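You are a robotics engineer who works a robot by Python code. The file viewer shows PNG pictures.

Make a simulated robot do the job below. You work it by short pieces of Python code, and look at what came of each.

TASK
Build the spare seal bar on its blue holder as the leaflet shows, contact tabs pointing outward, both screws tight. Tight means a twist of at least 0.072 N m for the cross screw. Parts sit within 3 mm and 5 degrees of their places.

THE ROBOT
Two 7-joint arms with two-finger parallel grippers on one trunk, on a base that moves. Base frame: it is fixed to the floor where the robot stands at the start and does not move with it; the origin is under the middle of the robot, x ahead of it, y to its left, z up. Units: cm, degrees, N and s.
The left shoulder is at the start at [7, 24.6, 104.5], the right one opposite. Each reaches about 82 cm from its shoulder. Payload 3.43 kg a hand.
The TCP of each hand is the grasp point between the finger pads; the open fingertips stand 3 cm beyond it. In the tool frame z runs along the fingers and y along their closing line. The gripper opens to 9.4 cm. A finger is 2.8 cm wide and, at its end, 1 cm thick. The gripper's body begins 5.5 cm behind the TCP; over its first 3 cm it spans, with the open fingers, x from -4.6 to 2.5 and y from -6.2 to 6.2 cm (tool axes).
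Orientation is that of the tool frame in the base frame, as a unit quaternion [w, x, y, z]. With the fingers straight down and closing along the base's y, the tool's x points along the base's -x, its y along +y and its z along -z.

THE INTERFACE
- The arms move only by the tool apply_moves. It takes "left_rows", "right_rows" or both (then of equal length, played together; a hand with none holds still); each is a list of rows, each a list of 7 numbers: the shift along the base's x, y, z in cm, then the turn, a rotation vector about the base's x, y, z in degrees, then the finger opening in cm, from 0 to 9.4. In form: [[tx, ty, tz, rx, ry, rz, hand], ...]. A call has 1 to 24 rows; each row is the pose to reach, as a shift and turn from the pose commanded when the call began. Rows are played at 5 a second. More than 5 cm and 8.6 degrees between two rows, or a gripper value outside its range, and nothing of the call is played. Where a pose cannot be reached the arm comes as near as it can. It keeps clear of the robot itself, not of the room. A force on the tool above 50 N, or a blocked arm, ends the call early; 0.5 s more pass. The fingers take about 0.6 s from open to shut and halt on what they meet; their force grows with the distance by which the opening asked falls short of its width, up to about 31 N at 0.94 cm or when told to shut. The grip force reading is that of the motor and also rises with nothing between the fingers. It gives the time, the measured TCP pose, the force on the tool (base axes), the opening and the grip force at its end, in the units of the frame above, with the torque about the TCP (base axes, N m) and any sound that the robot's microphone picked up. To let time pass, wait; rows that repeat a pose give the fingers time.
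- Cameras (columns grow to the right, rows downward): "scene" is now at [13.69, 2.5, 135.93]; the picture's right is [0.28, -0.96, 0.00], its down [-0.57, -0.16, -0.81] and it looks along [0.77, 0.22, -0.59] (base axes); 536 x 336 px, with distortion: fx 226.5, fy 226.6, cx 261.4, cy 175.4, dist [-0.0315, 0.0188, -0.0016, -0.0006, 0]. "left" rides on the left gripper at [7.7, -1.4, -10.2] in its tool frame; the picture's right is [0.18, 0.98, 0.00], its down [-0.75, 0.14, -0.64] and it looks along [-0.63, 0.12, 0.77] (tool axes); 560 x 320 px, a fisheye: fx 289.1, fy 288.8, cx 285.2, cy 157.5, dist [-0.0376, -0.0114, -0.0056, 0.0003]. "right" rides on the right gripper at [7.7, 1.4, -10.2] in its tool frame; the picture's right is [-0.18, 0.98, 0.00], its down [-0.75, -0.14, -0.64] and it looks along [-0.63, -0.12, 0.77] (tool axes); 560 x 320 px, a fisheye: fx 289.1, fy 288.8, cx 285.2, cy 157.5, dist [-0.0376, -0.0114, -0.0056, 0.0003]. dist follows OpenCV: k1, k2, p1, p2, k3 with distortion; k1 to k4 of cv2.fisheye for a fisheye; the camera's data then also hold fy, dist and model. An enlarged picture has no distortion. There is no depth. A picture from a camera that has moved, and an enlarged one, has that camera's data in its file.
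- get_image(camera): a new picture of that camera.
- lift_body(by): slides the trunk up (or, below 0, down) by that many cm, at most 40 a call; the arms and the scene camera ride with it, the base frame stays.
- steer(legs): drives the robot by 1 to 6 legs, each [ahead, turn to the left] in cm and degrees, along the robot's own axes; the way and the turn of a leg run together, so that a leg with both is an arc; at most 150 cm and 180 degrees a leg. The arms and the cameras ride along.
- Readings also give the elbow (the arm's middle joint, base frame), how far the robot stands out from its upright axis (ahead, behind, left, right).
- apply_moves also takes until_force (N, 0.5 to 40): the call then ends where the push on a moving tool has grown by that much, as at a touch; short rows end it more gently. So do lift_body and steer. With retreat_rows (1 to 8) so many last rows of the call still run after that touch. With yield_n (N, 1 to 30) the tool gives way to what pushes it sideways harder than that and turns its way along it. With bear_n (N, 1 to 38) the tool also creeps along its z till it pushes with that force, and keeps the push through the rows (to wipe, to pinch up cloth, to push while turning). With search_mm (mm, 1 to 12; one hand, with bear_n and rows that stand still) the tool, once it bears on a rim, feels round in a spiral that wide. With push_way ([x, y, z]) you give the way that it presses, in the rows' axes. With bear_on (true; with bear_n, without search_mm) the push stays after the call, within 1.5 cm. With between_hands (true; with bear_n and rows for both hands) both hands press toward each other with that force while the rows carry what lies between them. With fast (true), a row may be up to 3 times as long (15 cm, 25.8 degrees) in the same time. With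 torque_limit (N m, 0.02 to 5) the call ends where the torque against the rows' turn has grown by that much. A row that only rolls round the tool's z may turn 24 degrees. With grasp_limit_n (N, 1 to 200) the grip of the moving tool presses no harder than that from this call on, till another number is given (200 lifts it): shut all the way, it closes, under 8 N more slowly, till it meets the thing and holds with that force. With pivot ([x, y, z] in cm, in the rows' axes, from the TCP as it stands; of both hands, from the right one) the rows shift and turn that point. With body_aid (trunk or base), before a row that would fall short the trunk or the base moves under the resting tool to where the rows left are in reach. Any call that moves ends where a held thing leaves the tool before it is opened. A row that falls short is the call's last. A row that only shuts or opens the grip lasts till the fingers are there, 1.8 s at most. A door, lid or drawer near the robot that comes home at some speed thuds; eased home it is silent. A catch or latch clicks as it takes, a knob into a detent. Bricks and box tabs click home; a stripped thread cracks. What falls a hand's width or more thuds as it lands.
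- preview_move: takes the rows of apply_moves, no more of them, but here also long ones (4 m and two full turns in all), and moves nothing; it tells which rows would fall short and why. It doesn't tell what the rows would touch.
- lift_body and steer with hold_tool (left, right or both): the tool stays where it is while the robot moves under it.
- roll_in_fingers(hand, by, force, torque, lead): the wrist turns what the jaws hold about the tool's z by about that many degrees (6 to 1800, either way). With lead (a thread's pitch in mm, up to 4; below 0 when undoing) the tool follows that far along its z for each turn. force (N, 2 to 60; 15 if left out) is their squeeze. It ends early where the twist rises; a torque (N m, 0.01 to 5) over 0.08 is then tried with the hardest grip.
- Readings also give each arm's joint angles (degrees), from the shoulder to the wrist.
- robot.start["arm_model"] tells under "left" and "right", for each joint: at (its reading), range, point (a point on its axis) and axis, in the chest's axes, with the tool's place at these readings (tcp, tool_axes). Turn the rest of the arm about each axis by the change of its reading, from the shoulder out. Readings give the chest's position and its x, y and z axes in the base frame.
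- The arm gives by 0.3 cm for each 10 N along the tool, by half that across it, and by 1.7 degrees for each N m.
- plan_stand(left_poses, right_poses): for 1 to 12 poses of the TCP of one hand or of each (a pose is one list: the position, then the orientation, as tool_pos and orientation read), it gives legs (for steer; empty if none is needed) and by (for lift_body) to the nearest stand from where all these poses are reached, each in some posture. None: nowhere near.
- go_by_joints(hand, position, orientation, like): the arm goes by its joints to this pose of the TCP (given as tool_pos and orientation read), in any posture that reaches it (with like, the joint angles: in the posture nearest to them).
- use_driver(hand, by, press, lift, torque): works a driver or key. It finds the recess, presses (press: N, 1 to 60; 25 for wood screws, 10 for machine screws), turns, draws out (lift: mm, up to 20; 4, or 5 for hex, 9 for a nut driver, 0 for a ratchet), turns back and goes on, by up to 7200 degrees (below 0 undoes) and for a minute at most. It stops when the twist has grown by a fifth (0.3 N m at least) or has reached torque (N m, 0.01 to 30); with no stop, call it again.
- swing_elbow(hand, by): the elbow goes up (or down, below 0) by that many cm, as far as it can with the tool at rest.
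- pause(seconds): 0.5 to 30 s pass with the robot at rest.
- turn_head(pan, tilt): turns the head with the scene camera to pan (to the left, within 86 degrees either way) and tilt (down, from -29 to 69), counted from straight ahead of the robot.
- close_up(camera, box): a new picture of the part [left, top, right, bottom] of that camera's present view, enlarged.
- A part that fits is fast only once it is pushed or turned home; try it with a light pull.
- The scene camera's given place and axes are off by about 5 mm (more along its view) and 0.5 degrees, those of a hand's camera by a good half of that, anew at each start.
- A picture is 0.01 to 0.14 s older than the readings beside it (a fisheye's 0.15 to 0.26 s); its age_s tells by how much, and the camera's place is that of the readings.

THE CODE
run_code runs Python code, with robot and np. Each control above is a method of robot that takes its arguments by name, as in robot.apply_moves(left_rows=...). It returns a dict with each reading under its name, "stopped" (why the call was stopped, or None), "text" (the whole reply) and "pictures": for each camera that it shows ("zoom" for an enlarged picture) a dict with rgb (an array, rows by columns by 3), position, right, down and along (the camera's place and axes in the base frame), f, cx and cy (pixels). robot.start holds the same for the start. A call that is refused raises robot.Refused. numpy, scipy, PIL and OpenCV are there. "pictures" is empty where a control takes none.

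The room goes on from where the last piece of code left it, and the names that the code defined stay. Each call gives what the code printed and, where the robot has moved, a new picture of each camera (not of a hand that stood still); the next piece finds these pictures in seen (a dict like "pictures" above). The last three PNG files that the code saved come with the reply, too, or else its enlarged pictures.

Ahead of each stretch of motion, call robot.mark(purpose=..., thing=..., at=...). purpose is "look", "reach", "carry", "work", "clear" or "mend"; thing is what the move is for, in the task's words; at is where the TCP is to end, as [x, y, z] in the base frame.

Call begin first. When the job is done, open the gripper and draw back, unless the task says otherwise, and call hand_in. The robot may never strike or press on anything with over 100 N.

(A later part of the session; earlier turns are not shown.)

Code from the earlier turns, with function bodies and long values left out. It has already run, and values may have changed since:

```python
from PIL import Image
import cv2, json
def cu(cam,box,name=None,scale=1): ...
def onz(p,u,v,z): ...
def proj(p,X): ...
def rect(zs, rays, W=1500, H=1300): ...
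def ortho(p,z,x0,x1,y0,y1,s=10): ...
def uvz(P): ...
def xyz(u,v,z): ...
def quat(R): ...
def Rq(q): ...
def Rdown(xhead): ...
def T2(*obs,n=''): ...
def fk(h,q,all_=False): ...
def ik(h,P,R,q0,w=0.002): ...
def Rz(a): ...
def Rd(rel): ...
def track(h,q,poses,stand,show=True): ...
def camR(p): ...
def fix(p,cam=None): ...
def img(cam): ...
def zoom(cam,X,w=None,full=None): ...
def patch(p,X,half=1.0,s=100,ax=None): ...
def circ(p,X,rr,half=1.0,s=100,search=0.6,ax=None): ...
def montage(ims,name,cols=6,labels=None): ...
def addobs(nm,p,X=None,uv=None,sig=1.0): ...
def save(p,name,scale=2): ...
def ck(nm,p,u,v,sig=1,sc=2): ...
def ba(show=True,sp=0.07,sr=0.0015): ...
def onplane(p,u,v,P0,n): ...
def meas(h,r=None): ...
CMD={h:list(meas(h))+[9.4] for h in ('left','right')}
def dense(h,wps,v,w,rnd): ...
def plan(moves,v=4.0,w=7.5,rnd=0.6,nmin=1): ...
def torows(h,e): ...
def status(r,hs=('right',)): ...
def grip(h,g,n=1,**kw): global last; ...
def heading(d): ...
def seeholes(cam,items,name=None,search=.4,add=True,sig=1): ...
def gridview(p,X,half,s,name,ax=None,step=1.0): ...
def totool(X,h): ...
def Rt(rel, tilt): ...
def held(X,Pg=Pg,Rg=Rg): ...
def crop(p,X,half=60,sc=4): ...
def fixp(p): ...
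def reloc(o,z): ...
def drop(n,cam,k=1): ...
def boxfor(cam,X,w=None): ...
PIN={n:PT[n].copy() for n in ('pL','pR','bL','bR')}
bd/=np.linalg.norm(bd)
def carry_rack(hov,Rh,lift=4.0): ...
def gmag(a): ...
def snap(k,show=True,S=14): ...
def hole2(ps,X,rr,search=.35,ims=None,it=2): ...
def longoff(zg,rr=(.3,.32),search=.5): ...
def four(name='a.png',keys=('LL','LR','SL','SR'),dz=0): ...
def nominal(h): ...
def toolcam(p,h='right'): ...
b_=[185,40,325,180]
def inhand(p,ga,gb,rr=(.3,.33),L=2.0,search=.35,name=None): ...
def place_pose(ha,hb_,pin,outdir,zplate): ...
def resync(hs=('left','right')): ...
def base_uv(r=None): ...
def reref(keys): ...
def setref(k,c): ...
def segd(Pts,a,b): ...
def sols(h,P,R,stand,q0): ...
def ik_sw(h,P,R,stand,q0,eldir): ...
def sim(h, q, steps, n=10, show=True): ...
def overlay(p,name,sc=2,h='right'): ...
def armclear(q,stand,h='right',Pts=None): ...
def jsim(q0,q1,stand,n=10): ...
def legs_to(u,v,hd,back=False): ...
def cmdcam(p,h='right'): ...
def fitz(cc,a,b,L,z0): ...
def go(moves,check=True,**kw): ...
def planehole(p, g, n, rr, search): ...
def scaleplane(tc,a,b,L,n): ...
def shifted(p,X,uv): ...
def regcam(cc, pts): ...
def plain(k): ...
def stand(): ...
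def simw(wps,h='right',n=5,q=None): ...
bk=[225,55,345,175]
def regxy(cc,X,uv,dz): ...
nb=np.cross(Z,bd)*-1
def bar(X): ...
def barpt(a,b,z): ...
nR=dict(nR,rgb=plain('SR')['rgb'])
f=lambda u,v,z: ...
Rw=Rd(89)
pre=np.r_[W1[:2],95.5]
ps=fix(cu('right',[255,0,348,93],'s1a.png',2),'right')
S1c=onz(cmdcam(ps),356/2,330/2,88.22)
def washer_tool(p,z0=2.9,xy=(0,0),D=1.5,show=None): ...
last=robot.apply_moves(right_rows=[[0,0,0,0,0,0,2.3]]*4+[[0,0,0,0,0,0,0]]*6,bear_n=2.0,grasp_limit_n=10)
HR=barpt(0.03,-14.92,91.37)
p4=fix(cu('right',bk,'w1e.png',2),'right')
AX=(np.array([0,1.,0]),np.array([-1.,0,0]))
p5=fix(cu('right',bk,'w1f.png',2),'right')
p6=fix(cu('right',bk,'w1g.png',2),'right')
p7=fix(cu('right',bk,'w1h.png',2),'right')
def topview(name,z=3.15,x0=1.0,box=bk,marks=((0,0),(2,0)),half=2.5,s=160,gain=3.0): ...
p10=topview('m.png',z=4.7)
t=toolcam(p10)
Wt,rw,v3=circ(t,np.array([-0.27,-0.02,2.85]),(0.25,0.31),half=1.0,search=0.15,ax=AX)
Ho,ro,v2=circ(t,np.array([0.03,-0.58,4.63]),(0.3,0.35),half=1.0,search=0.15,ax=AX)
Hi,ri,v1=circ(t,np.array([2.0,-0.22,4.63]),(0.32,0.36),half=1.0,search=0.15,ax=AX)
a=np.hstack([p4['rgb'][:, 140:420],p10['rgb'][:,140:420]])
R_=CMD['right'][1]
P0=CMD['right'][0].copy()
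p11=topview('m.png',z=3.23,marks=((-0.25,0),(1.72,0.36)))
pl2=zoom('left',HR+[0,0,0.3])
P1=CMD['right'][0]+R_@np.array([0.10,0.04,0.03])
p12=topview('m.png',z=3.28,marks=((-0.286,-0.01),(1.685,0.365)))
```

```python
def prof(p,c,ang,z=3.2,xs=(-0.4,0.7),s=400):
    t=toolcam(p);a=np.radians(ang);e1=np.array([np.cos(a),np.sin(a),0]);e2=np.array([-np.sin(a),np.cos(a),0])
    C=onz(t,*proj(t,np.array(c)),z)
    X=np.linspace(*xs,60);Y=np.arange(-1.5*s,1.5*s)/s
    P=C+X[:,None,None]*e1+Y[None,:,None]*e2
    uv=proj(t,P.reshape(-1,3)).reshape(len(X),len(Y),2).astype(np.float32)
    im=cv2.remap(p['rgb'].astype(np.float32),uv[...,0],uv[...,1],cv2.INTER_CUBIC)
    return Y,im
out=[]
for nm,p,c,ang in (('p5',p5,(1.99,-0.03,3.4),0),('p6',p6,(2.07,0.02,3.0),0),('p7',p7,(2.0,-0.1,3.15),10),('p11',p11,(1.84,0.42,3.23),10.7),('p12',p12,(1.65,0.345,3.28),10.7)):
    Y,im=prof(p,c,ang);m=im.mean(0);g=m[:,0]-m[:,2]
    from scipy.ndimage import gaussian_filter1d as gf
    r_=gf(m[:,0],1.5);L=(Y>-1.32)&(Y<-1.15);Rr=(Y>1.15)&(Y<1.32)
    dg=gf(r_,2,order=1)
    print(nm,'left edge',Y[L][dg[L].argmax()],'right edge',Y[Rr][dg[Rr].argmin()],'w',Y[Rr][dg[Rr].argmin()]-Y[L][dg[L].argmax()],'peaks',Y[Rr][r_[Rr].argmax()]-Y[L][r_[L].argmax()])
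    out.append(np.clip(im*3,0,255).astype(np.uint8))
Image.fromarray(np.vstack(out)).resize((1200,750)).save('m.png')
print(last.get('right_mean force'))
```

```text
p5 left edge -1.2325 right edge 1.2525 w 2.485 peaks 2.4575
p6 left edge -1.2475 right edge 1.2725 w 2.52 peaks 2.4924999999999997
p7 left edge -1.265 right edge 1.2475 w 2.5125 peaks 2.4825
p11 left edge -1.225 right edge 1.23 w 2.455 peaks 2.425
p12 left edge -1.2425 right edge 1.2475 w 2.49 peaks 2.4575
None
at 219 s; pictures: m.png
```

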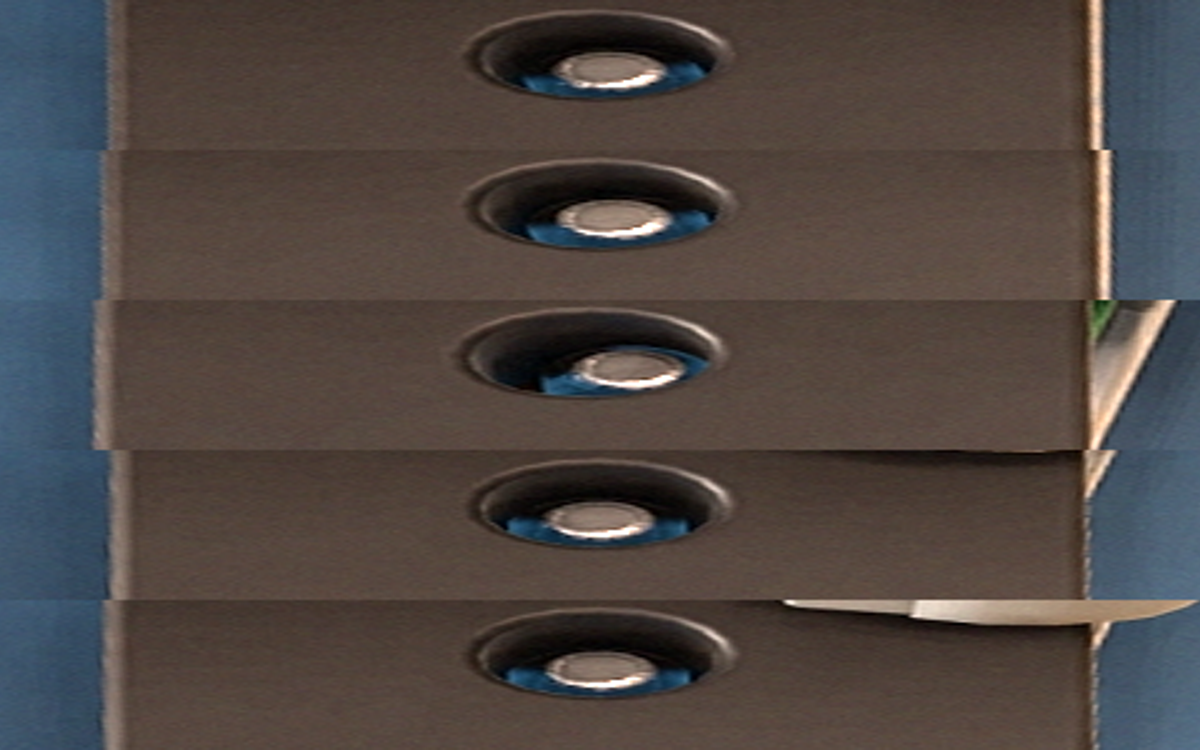

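```python
P0=CMD['right'][0].copy()
d1=R_@np.array([0.6,0.2,-0.35]);d2=R_@np.array([0.68,0.345,-0.3])
rows=[[0,0,0.02,0,0,0,1.9],[0,0,0.06,0,0,0,1.9],[0,0,0.25,0,0,0,3.2],[*d1,0,0,0,4.2],[*d2,0,0,0,4.2]]
last=robot.apply_moves(right_rows=[[float(x) for x in r_] for r_ in rows]);CMD['right'][0]=P0+d2;CMD['right'][2]=4.2;status(last)
p13=topview('m.png',z=3.56,x0=0,box=b_,marks=((1.0,0),(-1.0,0)),half=3.2,s=140)
```

```text
t220.3 right uvz [ 50.909 -22.798  94.81 ] err [-0.062  0.027 -0.12 ] rot [-0.209 -0.094  0.089] F [ 0.1  0.7 -0.1] gap 4.2 gf 0.0 q [136.  -4.  37. 135.  98.  26.  35.] elb [ 57. -35. 144.] chz 125.44
right joints allow a turn about the tool's z of: [100.0, -200.0]
at 220 s; pictures: scene, right, m.png
```

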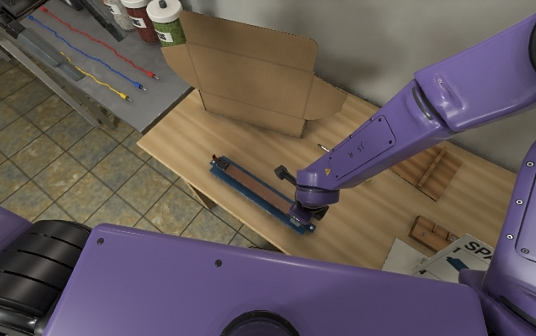

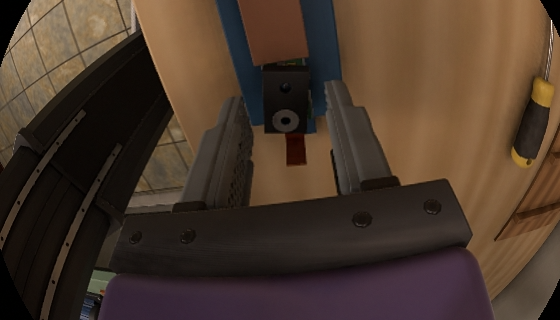

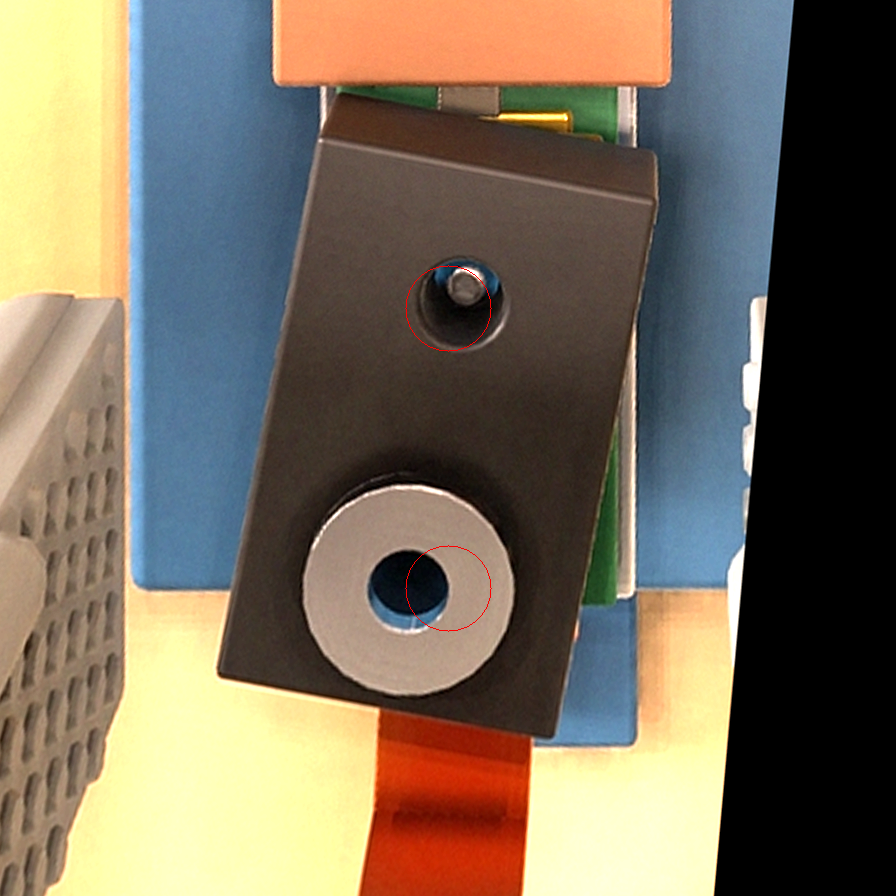

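```python
P1=CMD['right'][0]+R_@np.array([0.0,0.10,0.92])
r=go({'right':[(P1,Rw,4.0,0.4)]})
p14=topview('m1.png',z=2.64,x0=0,box=b_,marks=((1.0,0),(-1.0,0)),half=3.2,s=140)
```

```text
t221.4 right uvz [ 50.87  -22.844  93.96 ] err [-0.201 -0.017 -0.05 ] rot [-0.209 -0.094  0.242] F [ 0.3  0.  -0.6] gap 4.04 gf 0.0 q [135.  -6.  36. 134.  96.  25.  37.] elb [ 57. -34. 144.] chz 125.44
right joints allow a turn about the tool's z of: [90.0, -210.0]
at 221 s; pictures: scene, right, m1.png
```

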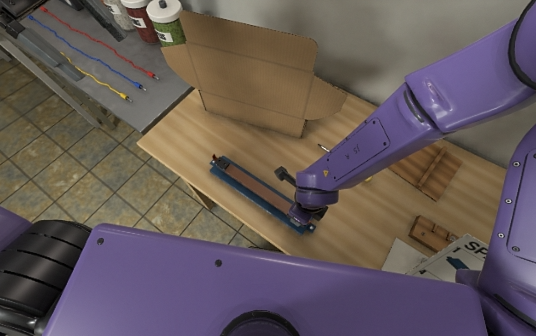

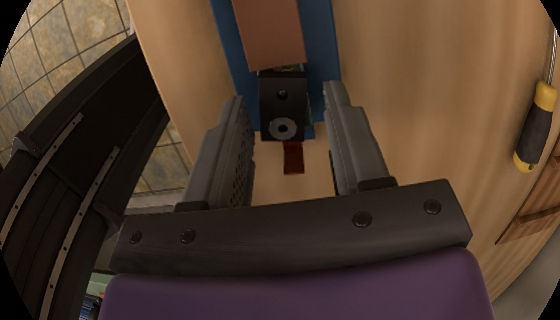

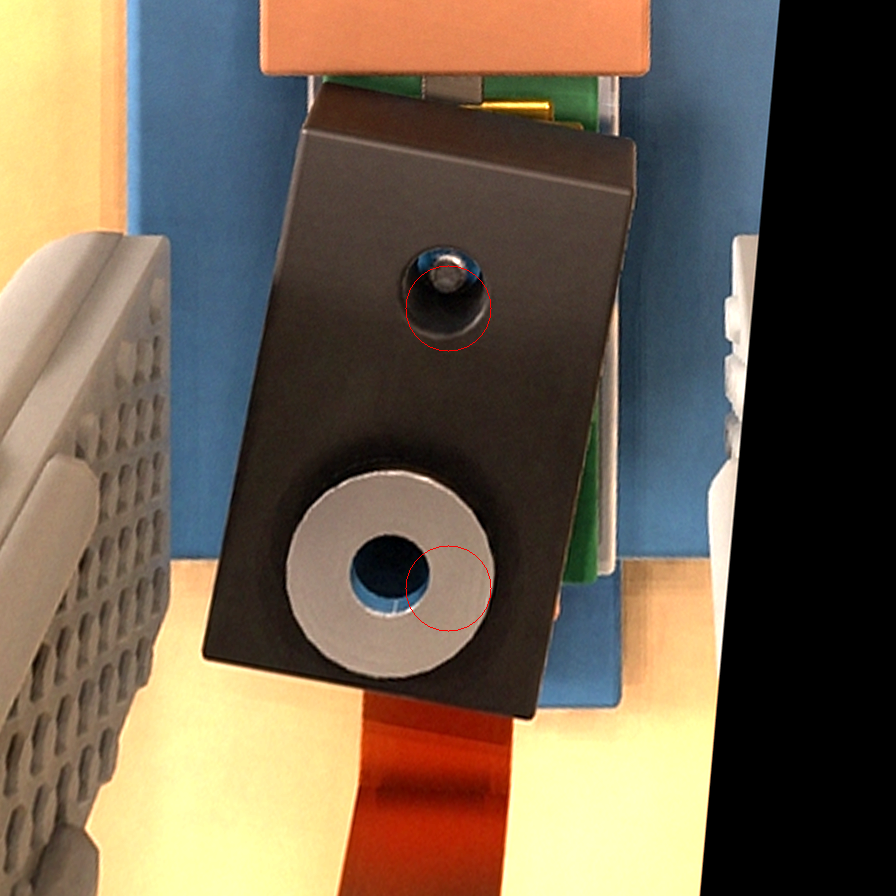

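```python
last=robot.apply_moves(right_rows=[[0,0,0,0,0,0,g] for g in (3.6,3.25,2.9,2.55,2.2,2.2)],grasp_limit_n=5);CMD['right'][2]=2.2;status(last)
p15=topview('m1.png',z=2.64,x0=0,box=b_,marks=((1.1,0),(-0.9,0)),half=3.2,s=140)
```

```text
t223.4 right uvz [ 50.987 -22.707  93.87 ] err [-0.084  0.12  -0.14 ] rot [-0.209 -0.094  0.089] F [-0.7  0.4  1.3] gap 2.49 gf 7.0 q [135.  -6.  36. 134.  96.  25.  37.] elb [ 57. -34. 144.] chz 125.44
right joints allow a turn about the tool's z of: [90.0, -210.0]
at 223 s; pictures: scene, right, m1.png
```

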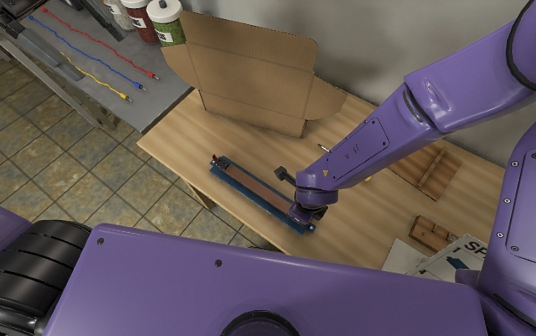

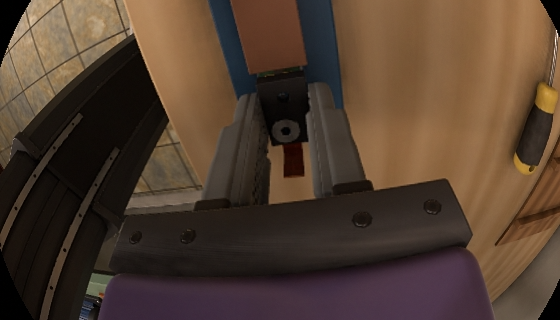

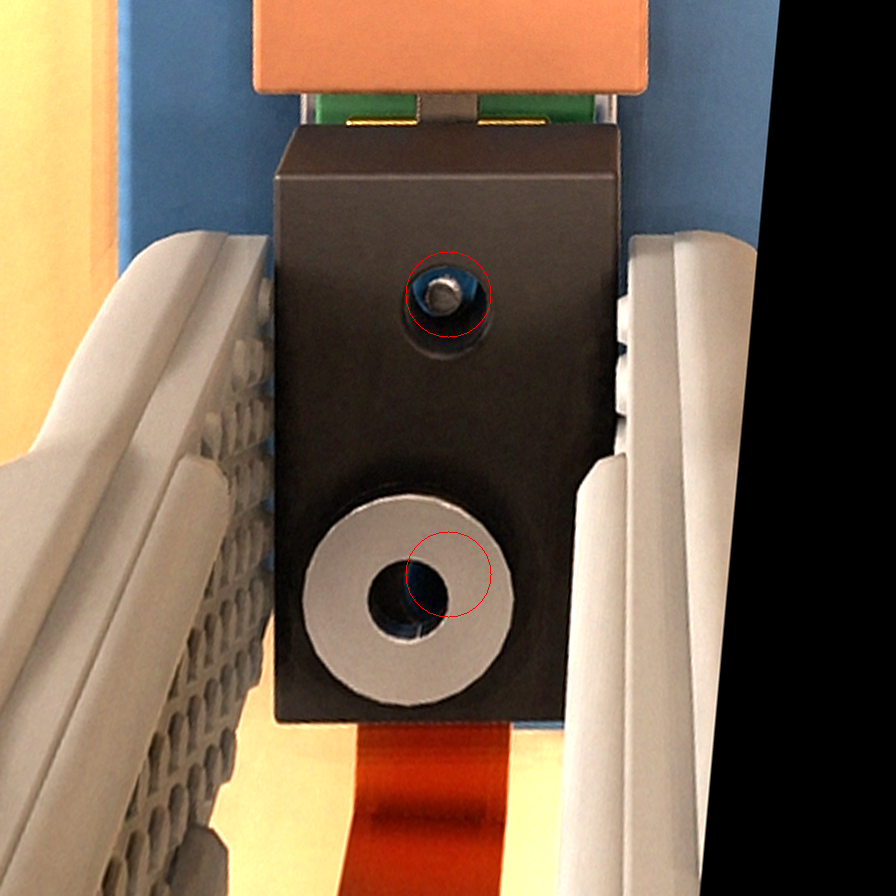

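```python
p16=topview('m1.png',z=2.64,x0=0,box=b_,marks=((1.1,0),(-0.9,0)),half=3.2,s=140)
def bw(p,c,ang,z,xs=(-0.4,0.7)):
    Y,im=prof(p,c,ang,z=z,xs=xs);m=im.mean(0);r_=gf(m[:,0],1.5);L=(Y>-1.34)&(Y<-1.15);Rr=(Y>1.15)&(Y<1.34);dg=gf(r_,2,order=1)
    a,b=Y[L][r_[L].argmax()],Y[Rr][r_[Rr].argmax()]
    return dict(zplane=round((z+10.2)*2.472/(b-a)-10.2,3),mid=round((a+b)/2,3),w=b-a)
print('p6',bw(p6,(2.07,0.02,3.0),0,3.2),'p12',bw(p12,(1.65,0.345,3.28),10.7,3.2))
print('p13',bw(p13,(1.03,0.11,3.56),10.7,3.56),'p14',bw(p14,(1.1,-0.01,2.64),10.7,2.64))
print('p15',bw(p15,(1.0,0,2.64),0,2.64,(0.5,0.85)),'p16',bw(p16,(1.0,0,2.64),0,2.64,(0.5,0.85)))
print([p['raw'].get('age_s') for p in (p5,p6,p11,p12,p13,p14,p15,p16)])
```

```text
p6 {'zplane': np.float64(3.09), 'mid': np.float64(0.014), 'w': np.float64(2.4924999999999997)} p12 {'zplane': np.float64(3.279), 'mid': np.float64(0.009), 'w': np.float64(2.4575)}
p13 {'zplane': np.float64(3.627), 'mid': np.float64(0.002), 'w': np.float64(2.46)} p14 {'zplane': np.float64(2.889), 'mid': np.float64(-0.013), 'w': np.float64(2.425)}
p15 {'zplane': np.float64(2.835), 'mid': np.float64(0.005), 'w': np.float64(2.4349999999999996)} p16 {'zplane': np.float64(2.822), 'mid': np.float64(0.004), 'w': np.float64(2.4375)}
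[0.183, 0.172, 0.186, 0.169, 0.185, 0.185, 0.167, 0.167]
at 223 s; pictures: m1.png
```

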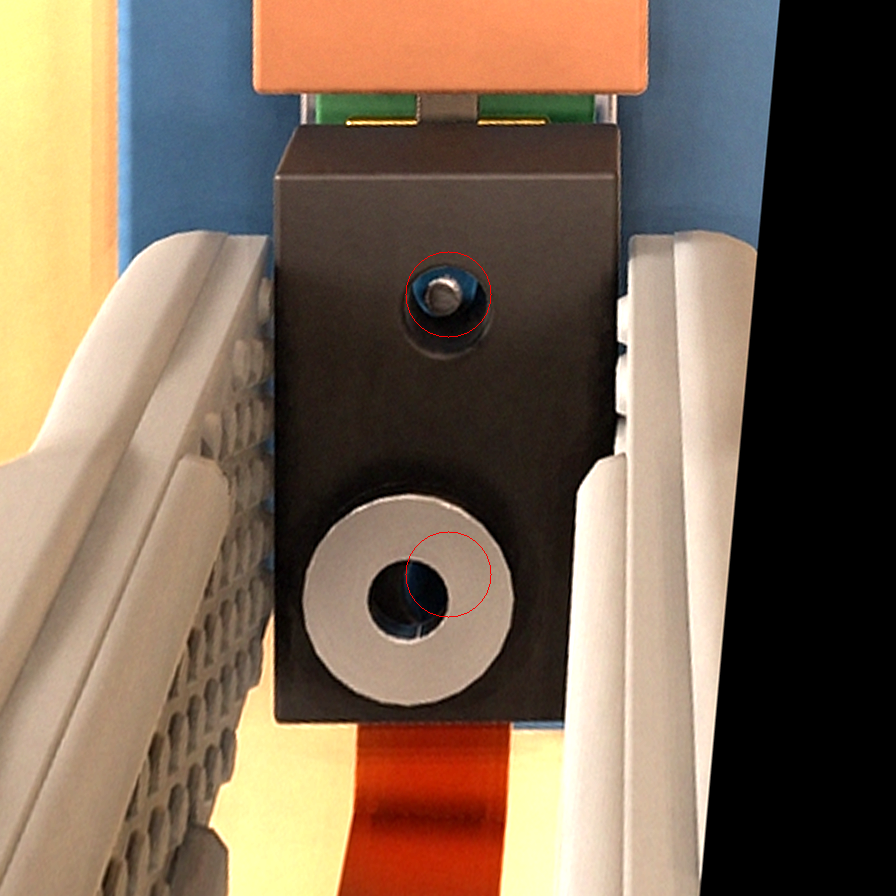

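```python
P0=CMD['right'][0].copy();print(uvz(P0))
d0=R_@np.array([0,-0.08,-0.04]);dz=94.58-P0[2];d1=R_@np.array([-0.5,-0.08,-dz])
rows=[[*d0,0,0,0,2.2],[*d0,0,0,0,2.2],[*d0,0,0,0,2.2],[*d0,0,0,0,2.95],[*d0,0,0,0,2.95],[*((d0+d1)/2),0,0,0,2.95],[*d1,0,0,0,2.95],[*d1,0,0,0,2.95],[*d1,0,0,0,2.95]]
last=robot.apply_moves(right_rows=[[float(x) for x in r_] for r_ in rows]);CMD['right'][0]=P0+d1;CMD['right'][2]=2.95;status(last)
p17=topview('m1.png',z=3.2,x0=0.5,box=b_,marks=((1.5,0),(-0.5,0)),half=3.2,s=140)
print(bw(p17,(1.5,0,3.2),0,3.2))
pl2=zoom('left',HR+[0,0,0.3]);Image.fromarray(crop(pl2,HR+[0,0,0.3],100,5)[0]).save('l.png')
```

```text
[ 51.071 -22.827  94.01 ]
t225.5 right uvz [ 50.923 -23.258  94.43 ] err [-0.06   0.067 -0.15 ] rot [-0.209 -0.094  0.242] F [-0.5  0.4  0.3] gap 3.01 gf 0.0 q [136.  -5.  36. 135.  97.  25.  36.] elb [ 57. -35. 144.] chz 125.44
right joints allow a turn about the tool's z of: [100.0, -210.0]
{'zplane': np.float64(3.211), 'mid': np.float64(0.013), 'w': np.float64(2.4699999999999998)}
at 226 s; pictures: scene, right, m1.png, l.png
```

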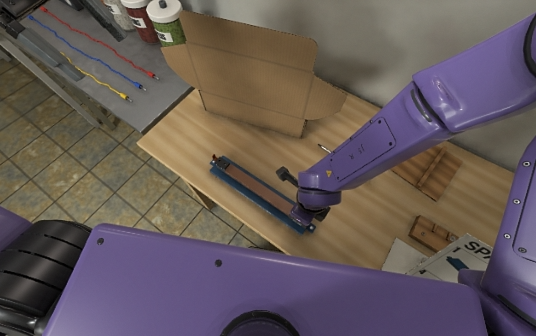

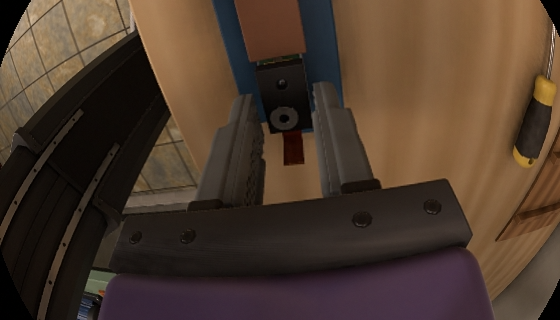

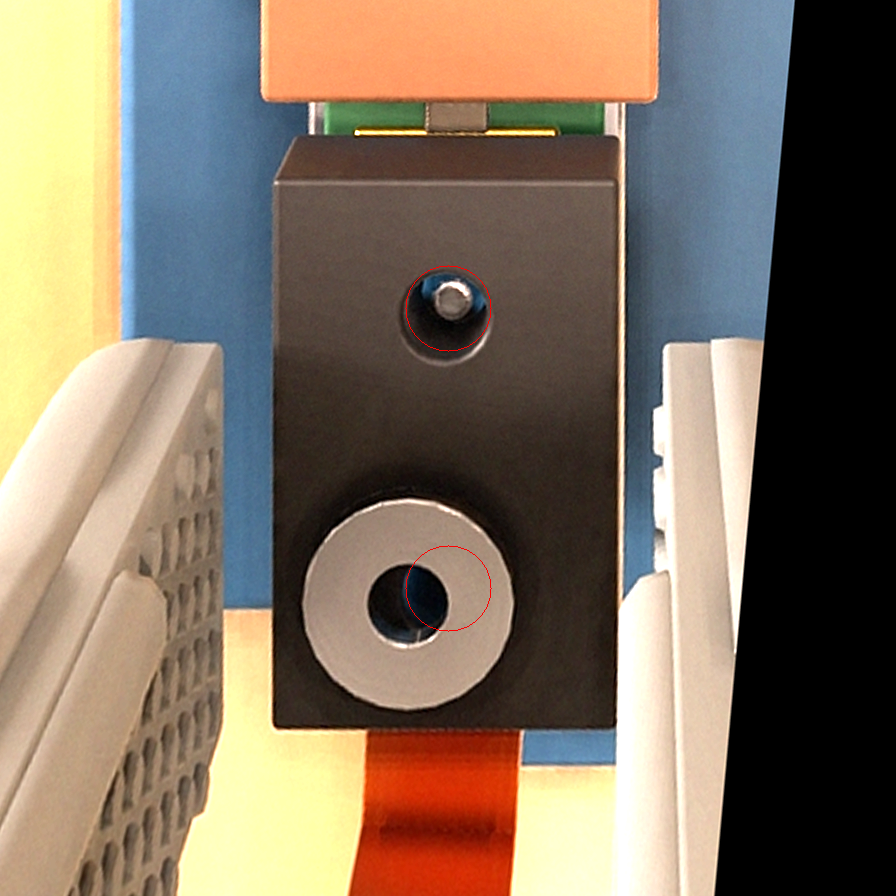

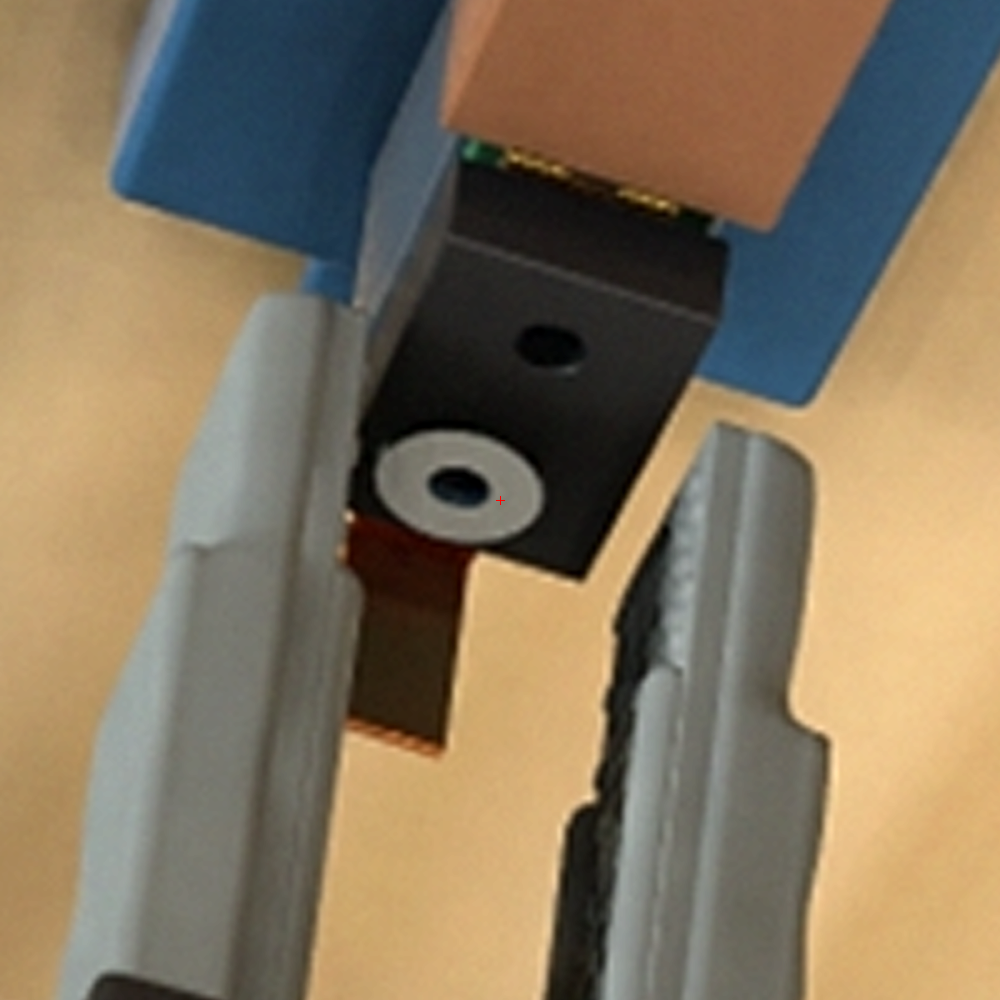

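```python
last=robot.apply_moves(right_rows=[[0,0,0,0,0,0,g] for g in (2.6,2.25,1.88,1.5,1.5)]);CMD['right'][2]=1.5;status(last)
p18=topview('m1.png',z=3.2,x0=0.5,box=b_,marks=((1.47,0),(-0.53,0)),half=3.2,s=140)
print(bw(p18,(1.5,0,3.2),0,3.2,(0.2,0.8)))
```

```text
t226.7 right uvz [ 50.91  -23.273  94.41 ] err [-0.073  0.052 -0.17 ] rot [-0.047  0.105  0.193] F [0.3 0.3 0. ] gap 1.45 gf 0.2 q [136.  -5.  36. 135.  96.  25.  36.] elb [ 57. -35. 144.] chz 125.44
right joints allow a turn about the tool's z of: [100.0, -210.0]
{'zplane': np.float64(3.17), 'mid': np.float64(0.016), 'w': np.float64(2.4775)}
at 227 s; pictures: scene, right, m1.png
```

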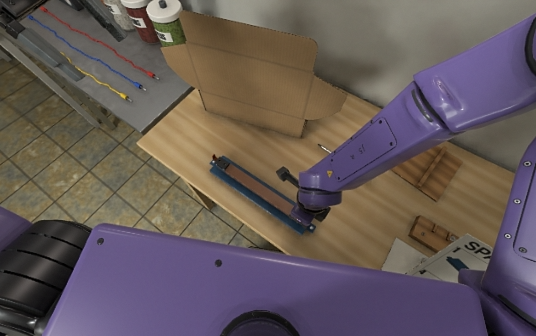

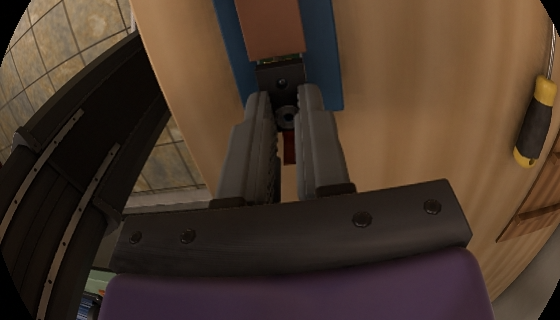

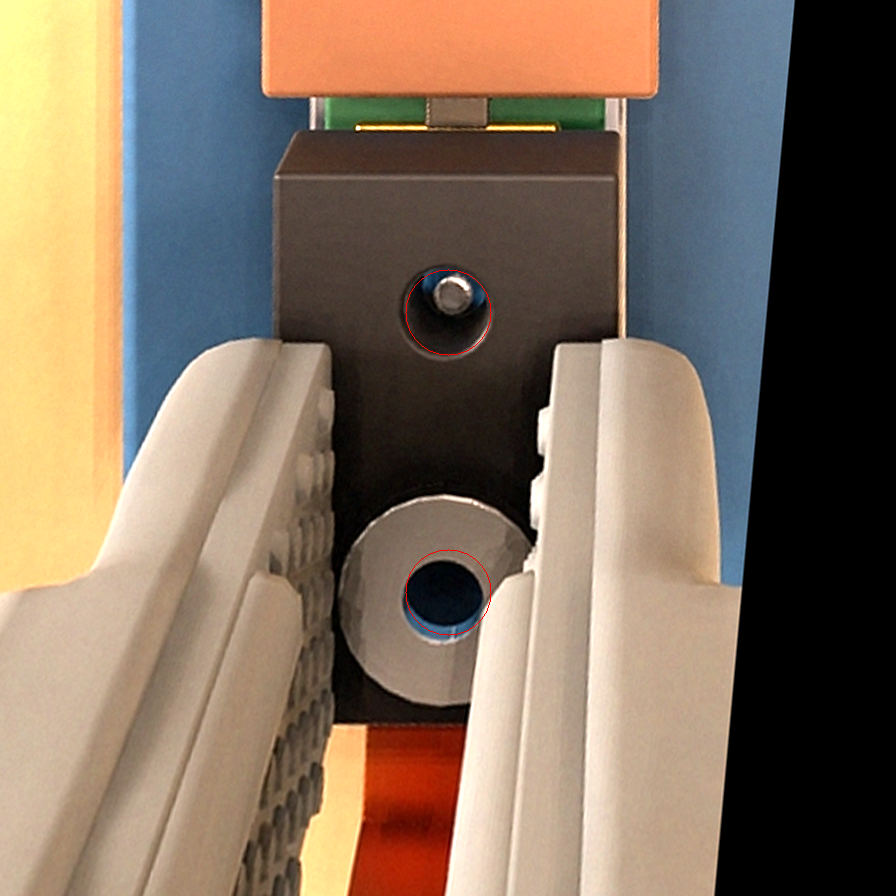

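```python
P0=CMD['right'][0].copy()
d0=R_@np.array([0,0,-0.05]);d1=R_@np.array([0,0,-0.4]);d2=R_@np.array([-1.4,0.02,-0.45]);d3=R_@np.array([-2.6,0.04,-0.4])
rows=[[*d0,0,0,0,2.3],[*d1,0,0,0,2.3],[*d2,0,0,0,2.3],[*d3,0,0,0,2.2],[*d3,0,0,0,2.2]]
robot.mark(purpose='mend',thing='right contact tab',at=[float(x) for x in P0+d3])
last=robot.apply_moves(right_rows=[[float(x) for x in r_] for r_ in rows]);CMD['right'][0]=P0+d3;CMD['right'][2]=2.2;status(last)
b2=[205,0,355,150]
p19=topview('m1.png',z=3.58,x0=2.0,box=b2,marks=((4.07,0),(2.07,0)),half=3.6,s=130)
```

```text
t228.3 right uvz [ 50.804 -25.948  94.85 ] err [-0.173 -0.022 -0.13 ] rot [-0.047  0.105  0.089] F [ 0.6 -0.4  0.4] gap 2.28 gf 0.2 q [140.  -4.  33. 140.  93.  20.  41.] elb [ 56. -35. 146.] chz 125.41
right joints allow a turn about the tool's z of: [120.0, -210.0]
at 228 s; pictures: scene, right, m1.png
```

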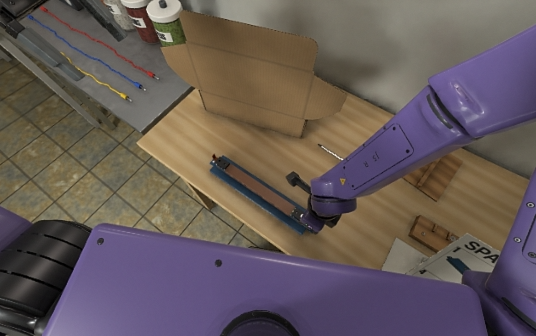

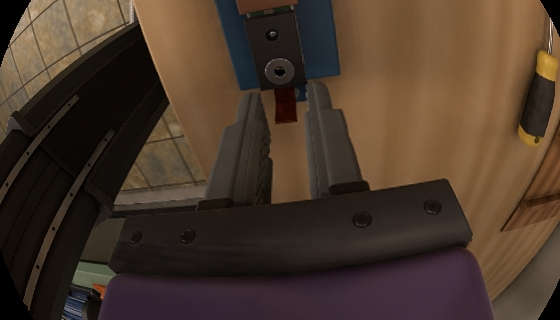

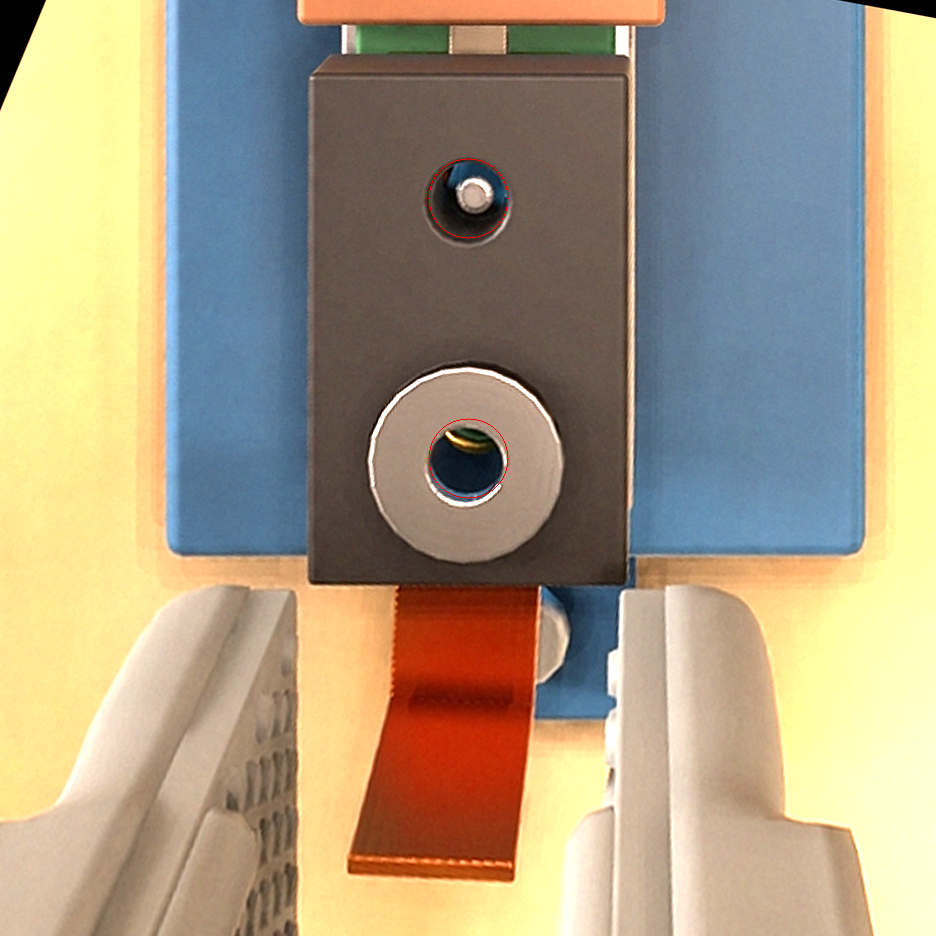

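```python
d=R_@np.array([0,0.03,0])
last=robot.apply_moves(right_rows=[[*map(float,d),0,0,0,g] for g in (1.85,1.5,1.15,1.15)]);CMD['right'][0]+=d;CMD['right'][2]=1.15;status(last)
p20=topview('m1.png',z=3.58,x0=2.0,box=b2,marks=((4.07,0),(2.07,0)),half=3.6,s=130)
```

```text
t229.5 right uvz [ 50.837 -25.924  94.81 ] err [-0.17   0.002 -0.17 ] rot [-0.047  0.105  0.193] F [-0.8 -0.3  0.3] gap 1.29 gf 0.0 q [139.  -4.  33. 140.  93.  21.  41.] elb [ 56. -36. 146.] chz 125.41
right joints allow a turn about the tool's z of: [120.0, -210.0]
at 230 s; pictures: scene, right, m1.png
```

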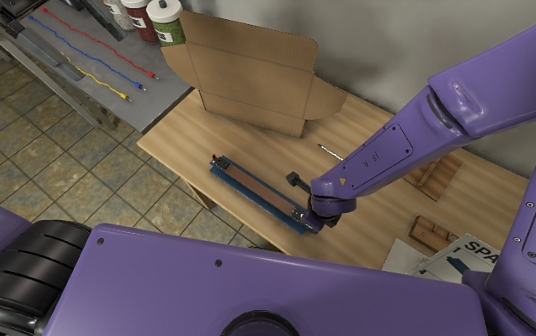

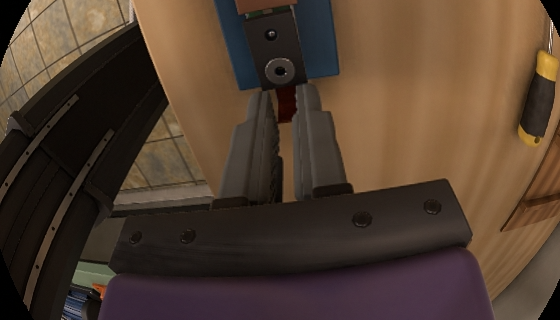

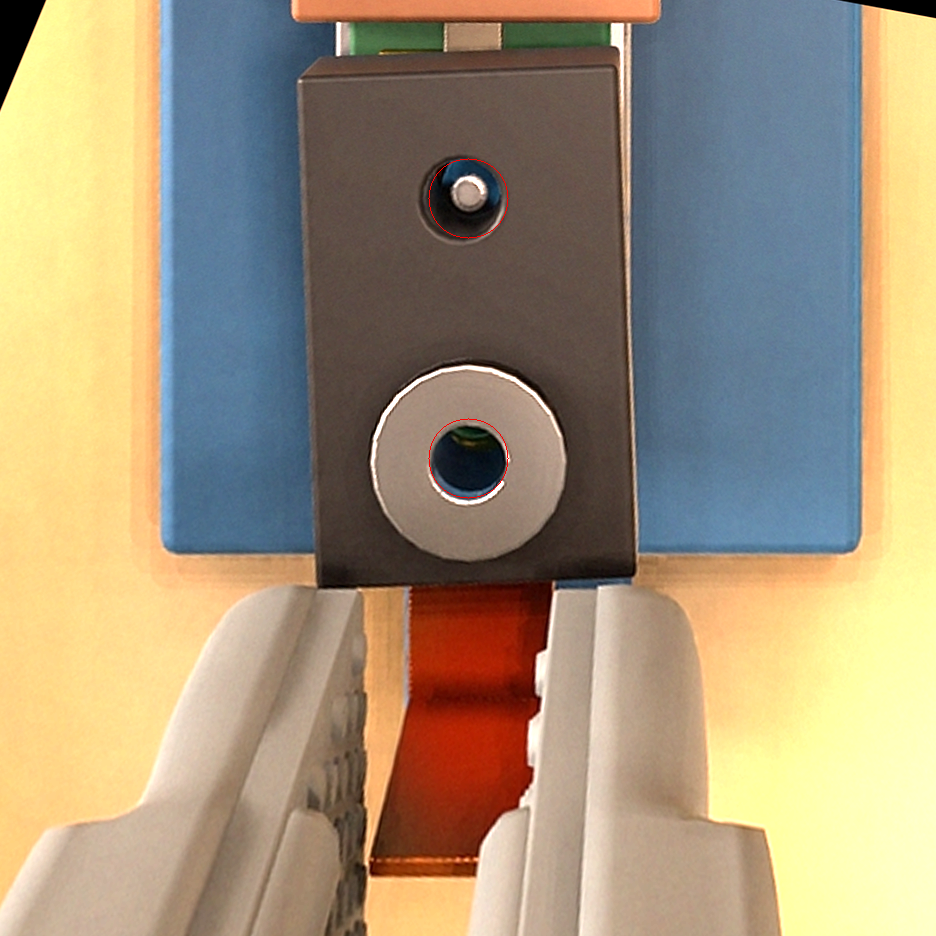

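```python
CMDs=dict(CMD);sv=[x.copy() if hasattr(x,'copy') else x for x in CMD['right']]
CMD['right']=[pre,Rw,2.4];cs=cmdcam(ps);CMD['right']=sv
print('rail',[uvz(onz(cs,a/2,b/2,z)).round(2) for a,b,z in ((750,545,87.88),(763,583,88.48),(768,680,88.48))],'s1',uvz(S1c))
HRc=CMD['right'][0]+R_@np.array([2.07,0.02,3.58]);print('right hole in CMD frame',uvz(HRc))
P0=CMD['right'][0].copy()
S1=xyz(66.78,-54.74,0)
wps=[(P0+[0,0,0.2],Rw,2.2,0.2),(P0+[0,0,2.5],Rw,2.2,2),(xyz(60,-30,100),Rw,2.0),(xyz(70,-44,100.5),Rw,1.8),(S1+xyz(1.0,1.2,96.5),Rw,1.7),(S1+[0,0,93.5],Rw,1.7,1.5)]
simw(wps)
```

```text
rail [array([ 68.88, -56.47,  87.88]), array([ 68.89, -56.51,  88.48]), array([ 68.85, -57.09,  88.48])] s1 [ 66.779 -54.736  88.22 ]
right hole in CMD frame [ 51.063 -23.857  91.4  ]
[ 51. -26.  95.] [140.  -4.  33. 141.  93.  21.  42.] err 0.00 clear [15.6 16.6 19.9 18.2] elbow [ 57. -36. 146.]
[ 51. -26.  97.] [143.   2.  36. 143.  99.  26.  32.] err 0.00 clear [15.6 16.6 19.9 18.3] elbow [ 57. -39. 147.]
[ 60. -30. 100.] [147.  21.  22. 139. 104.  37.  -2.] err 0.00 clear [15.6 16.4 15.8 13.8] elbow [ 59. -49. 147.]
[ 70. -44. 100.] [162.  40. -10. 132. 105.  43. -42.] err 0.00 clear [15.6 16.4 10.3  7.2] elbow [ 57. -61. 145.]
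[ 68. -54.  96.] [168.  42. -34. 134. 101.  32. -50.] err 0.00 clear [15.6 16.5  6.2  4.4] elbow [ 55. -64. 145.]
[ 67. -55.  94.] [162.  44. -35. 133.  95.  25. -43.] err 0.00 clear [15.6 16.3  4.6  3.4] elbow [ 57. -63. 143.]
at 230 s; pictures: none, as the robot has not moved
```

```python
robot.mark(purpose='reach',thing='first cross screw',at=[float(x) for x in S1+[0,0,91.1]])
r=go({'right':wps},rnd=0.5)
p21=fix(cu('right',bk,'s1b.png',2),'right')
nRn=dict(nR,rgb=plain('SR')['rgb'])
gridview(nRn,PIN['bR']+[0,0,1.45],3.2,150,'g.png',ax=(-bd,-nb),step=1.0);
```

```text
t233.4 right uvz [ 66.624 -54.865  93.4  ] err [-0.156 -0.125 -0.1  ] rot [0.058 0.152 0.193] F [0.1 0.2 0.2] gap 1.92 gf 0.0 q [158.  40. -33. 132. 102.  21. -45.] elb [ 57. -62. 144.] chz 125.49
right joints allow a turn about the tool's z of: [260.0, -130.0]
at 233 s; pictures: scene, right, s1b.png, g.png
```

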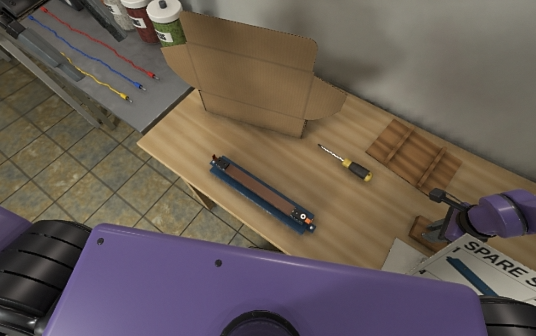

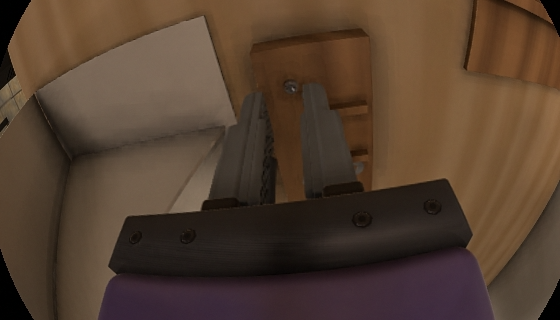

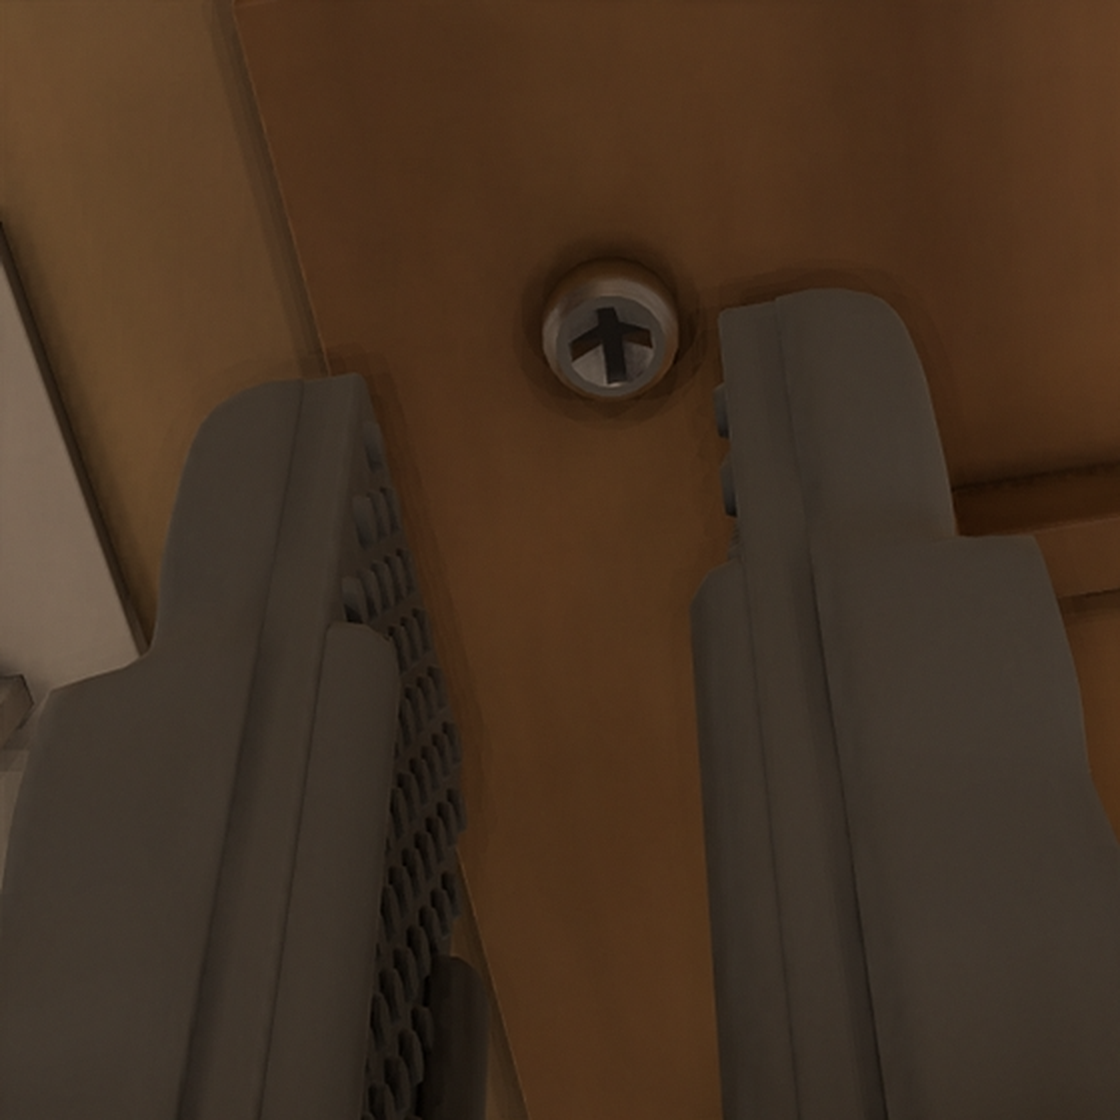

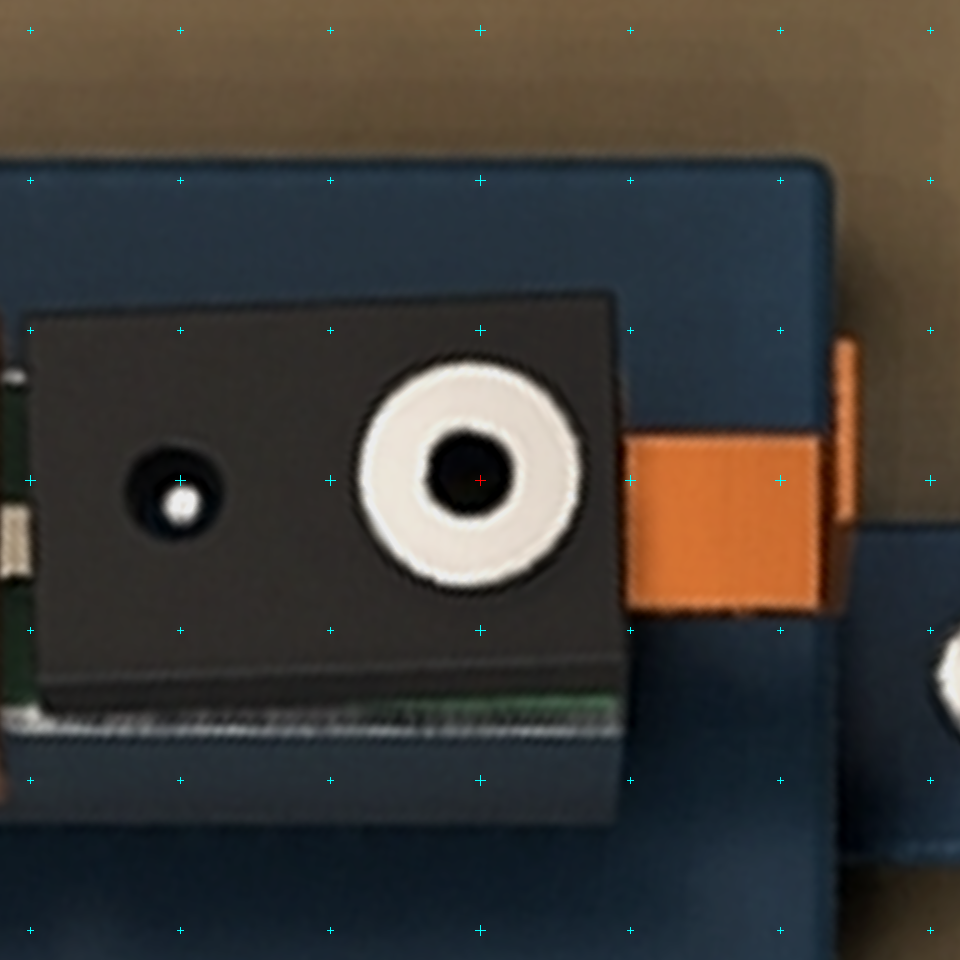

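```python
t=toolcam(p21)
for z in (5.15,5.25,5.35): print(z,onz(t,612/2,345/2,z),'dia',np.linalg.norm(onz(t,543/2,335/2,z+0.2)-onz(t,679/2,322/2,z+0.2)))
print('base near rim',onz(t,600/2,259/2,5.6),'far rim',onz(t,615/2,402/2,5.35))
```

```text
5.15 [0.187 0.242 5.15 ] dia 0.9078064989503801
5.25 [0.138 0.235 5.25 ] dia 0.9136444828664597
5.35 [0.089 0.228 5.35 ] dia 0.9194824667825393
base near rim [0.59  0.236 5.6  ] far rim [-0.328  0.176  5.35 ]
at 233 s; pictures: none, as the robot has not moved
```

```python
P1=CMD['right'][0]+R_@np.array([0.10,0.17,0]);P1[2]=91.15
r=go({'right':[(P1+[0,0,0.9],Rw,1.7,1.2),(P1,Rw,1.7,0.45)]},rnd=0.3)
p22=topview('m1.png',z=2.85,x0=0,box=bk,marks=((0,0),),half=2.0,s=200)
```

```text
t234.9 right uvz [ 66.706 -54.645  91.05 ] err [-0.245 -0.002 -0.1  ] rot [0.058 0.152 0.089] F [-0.7  0.4 -0.7] gap 1.89 gf 0.1 q [149.  40. -30. 130. 100.  15. -38.] elb [ 60. -60. 143.] chz 125.61
right joints allow a turn about the tool's z of: [260.0, -130.0]
at 235 s; pictures: scene, right, m1.png
```

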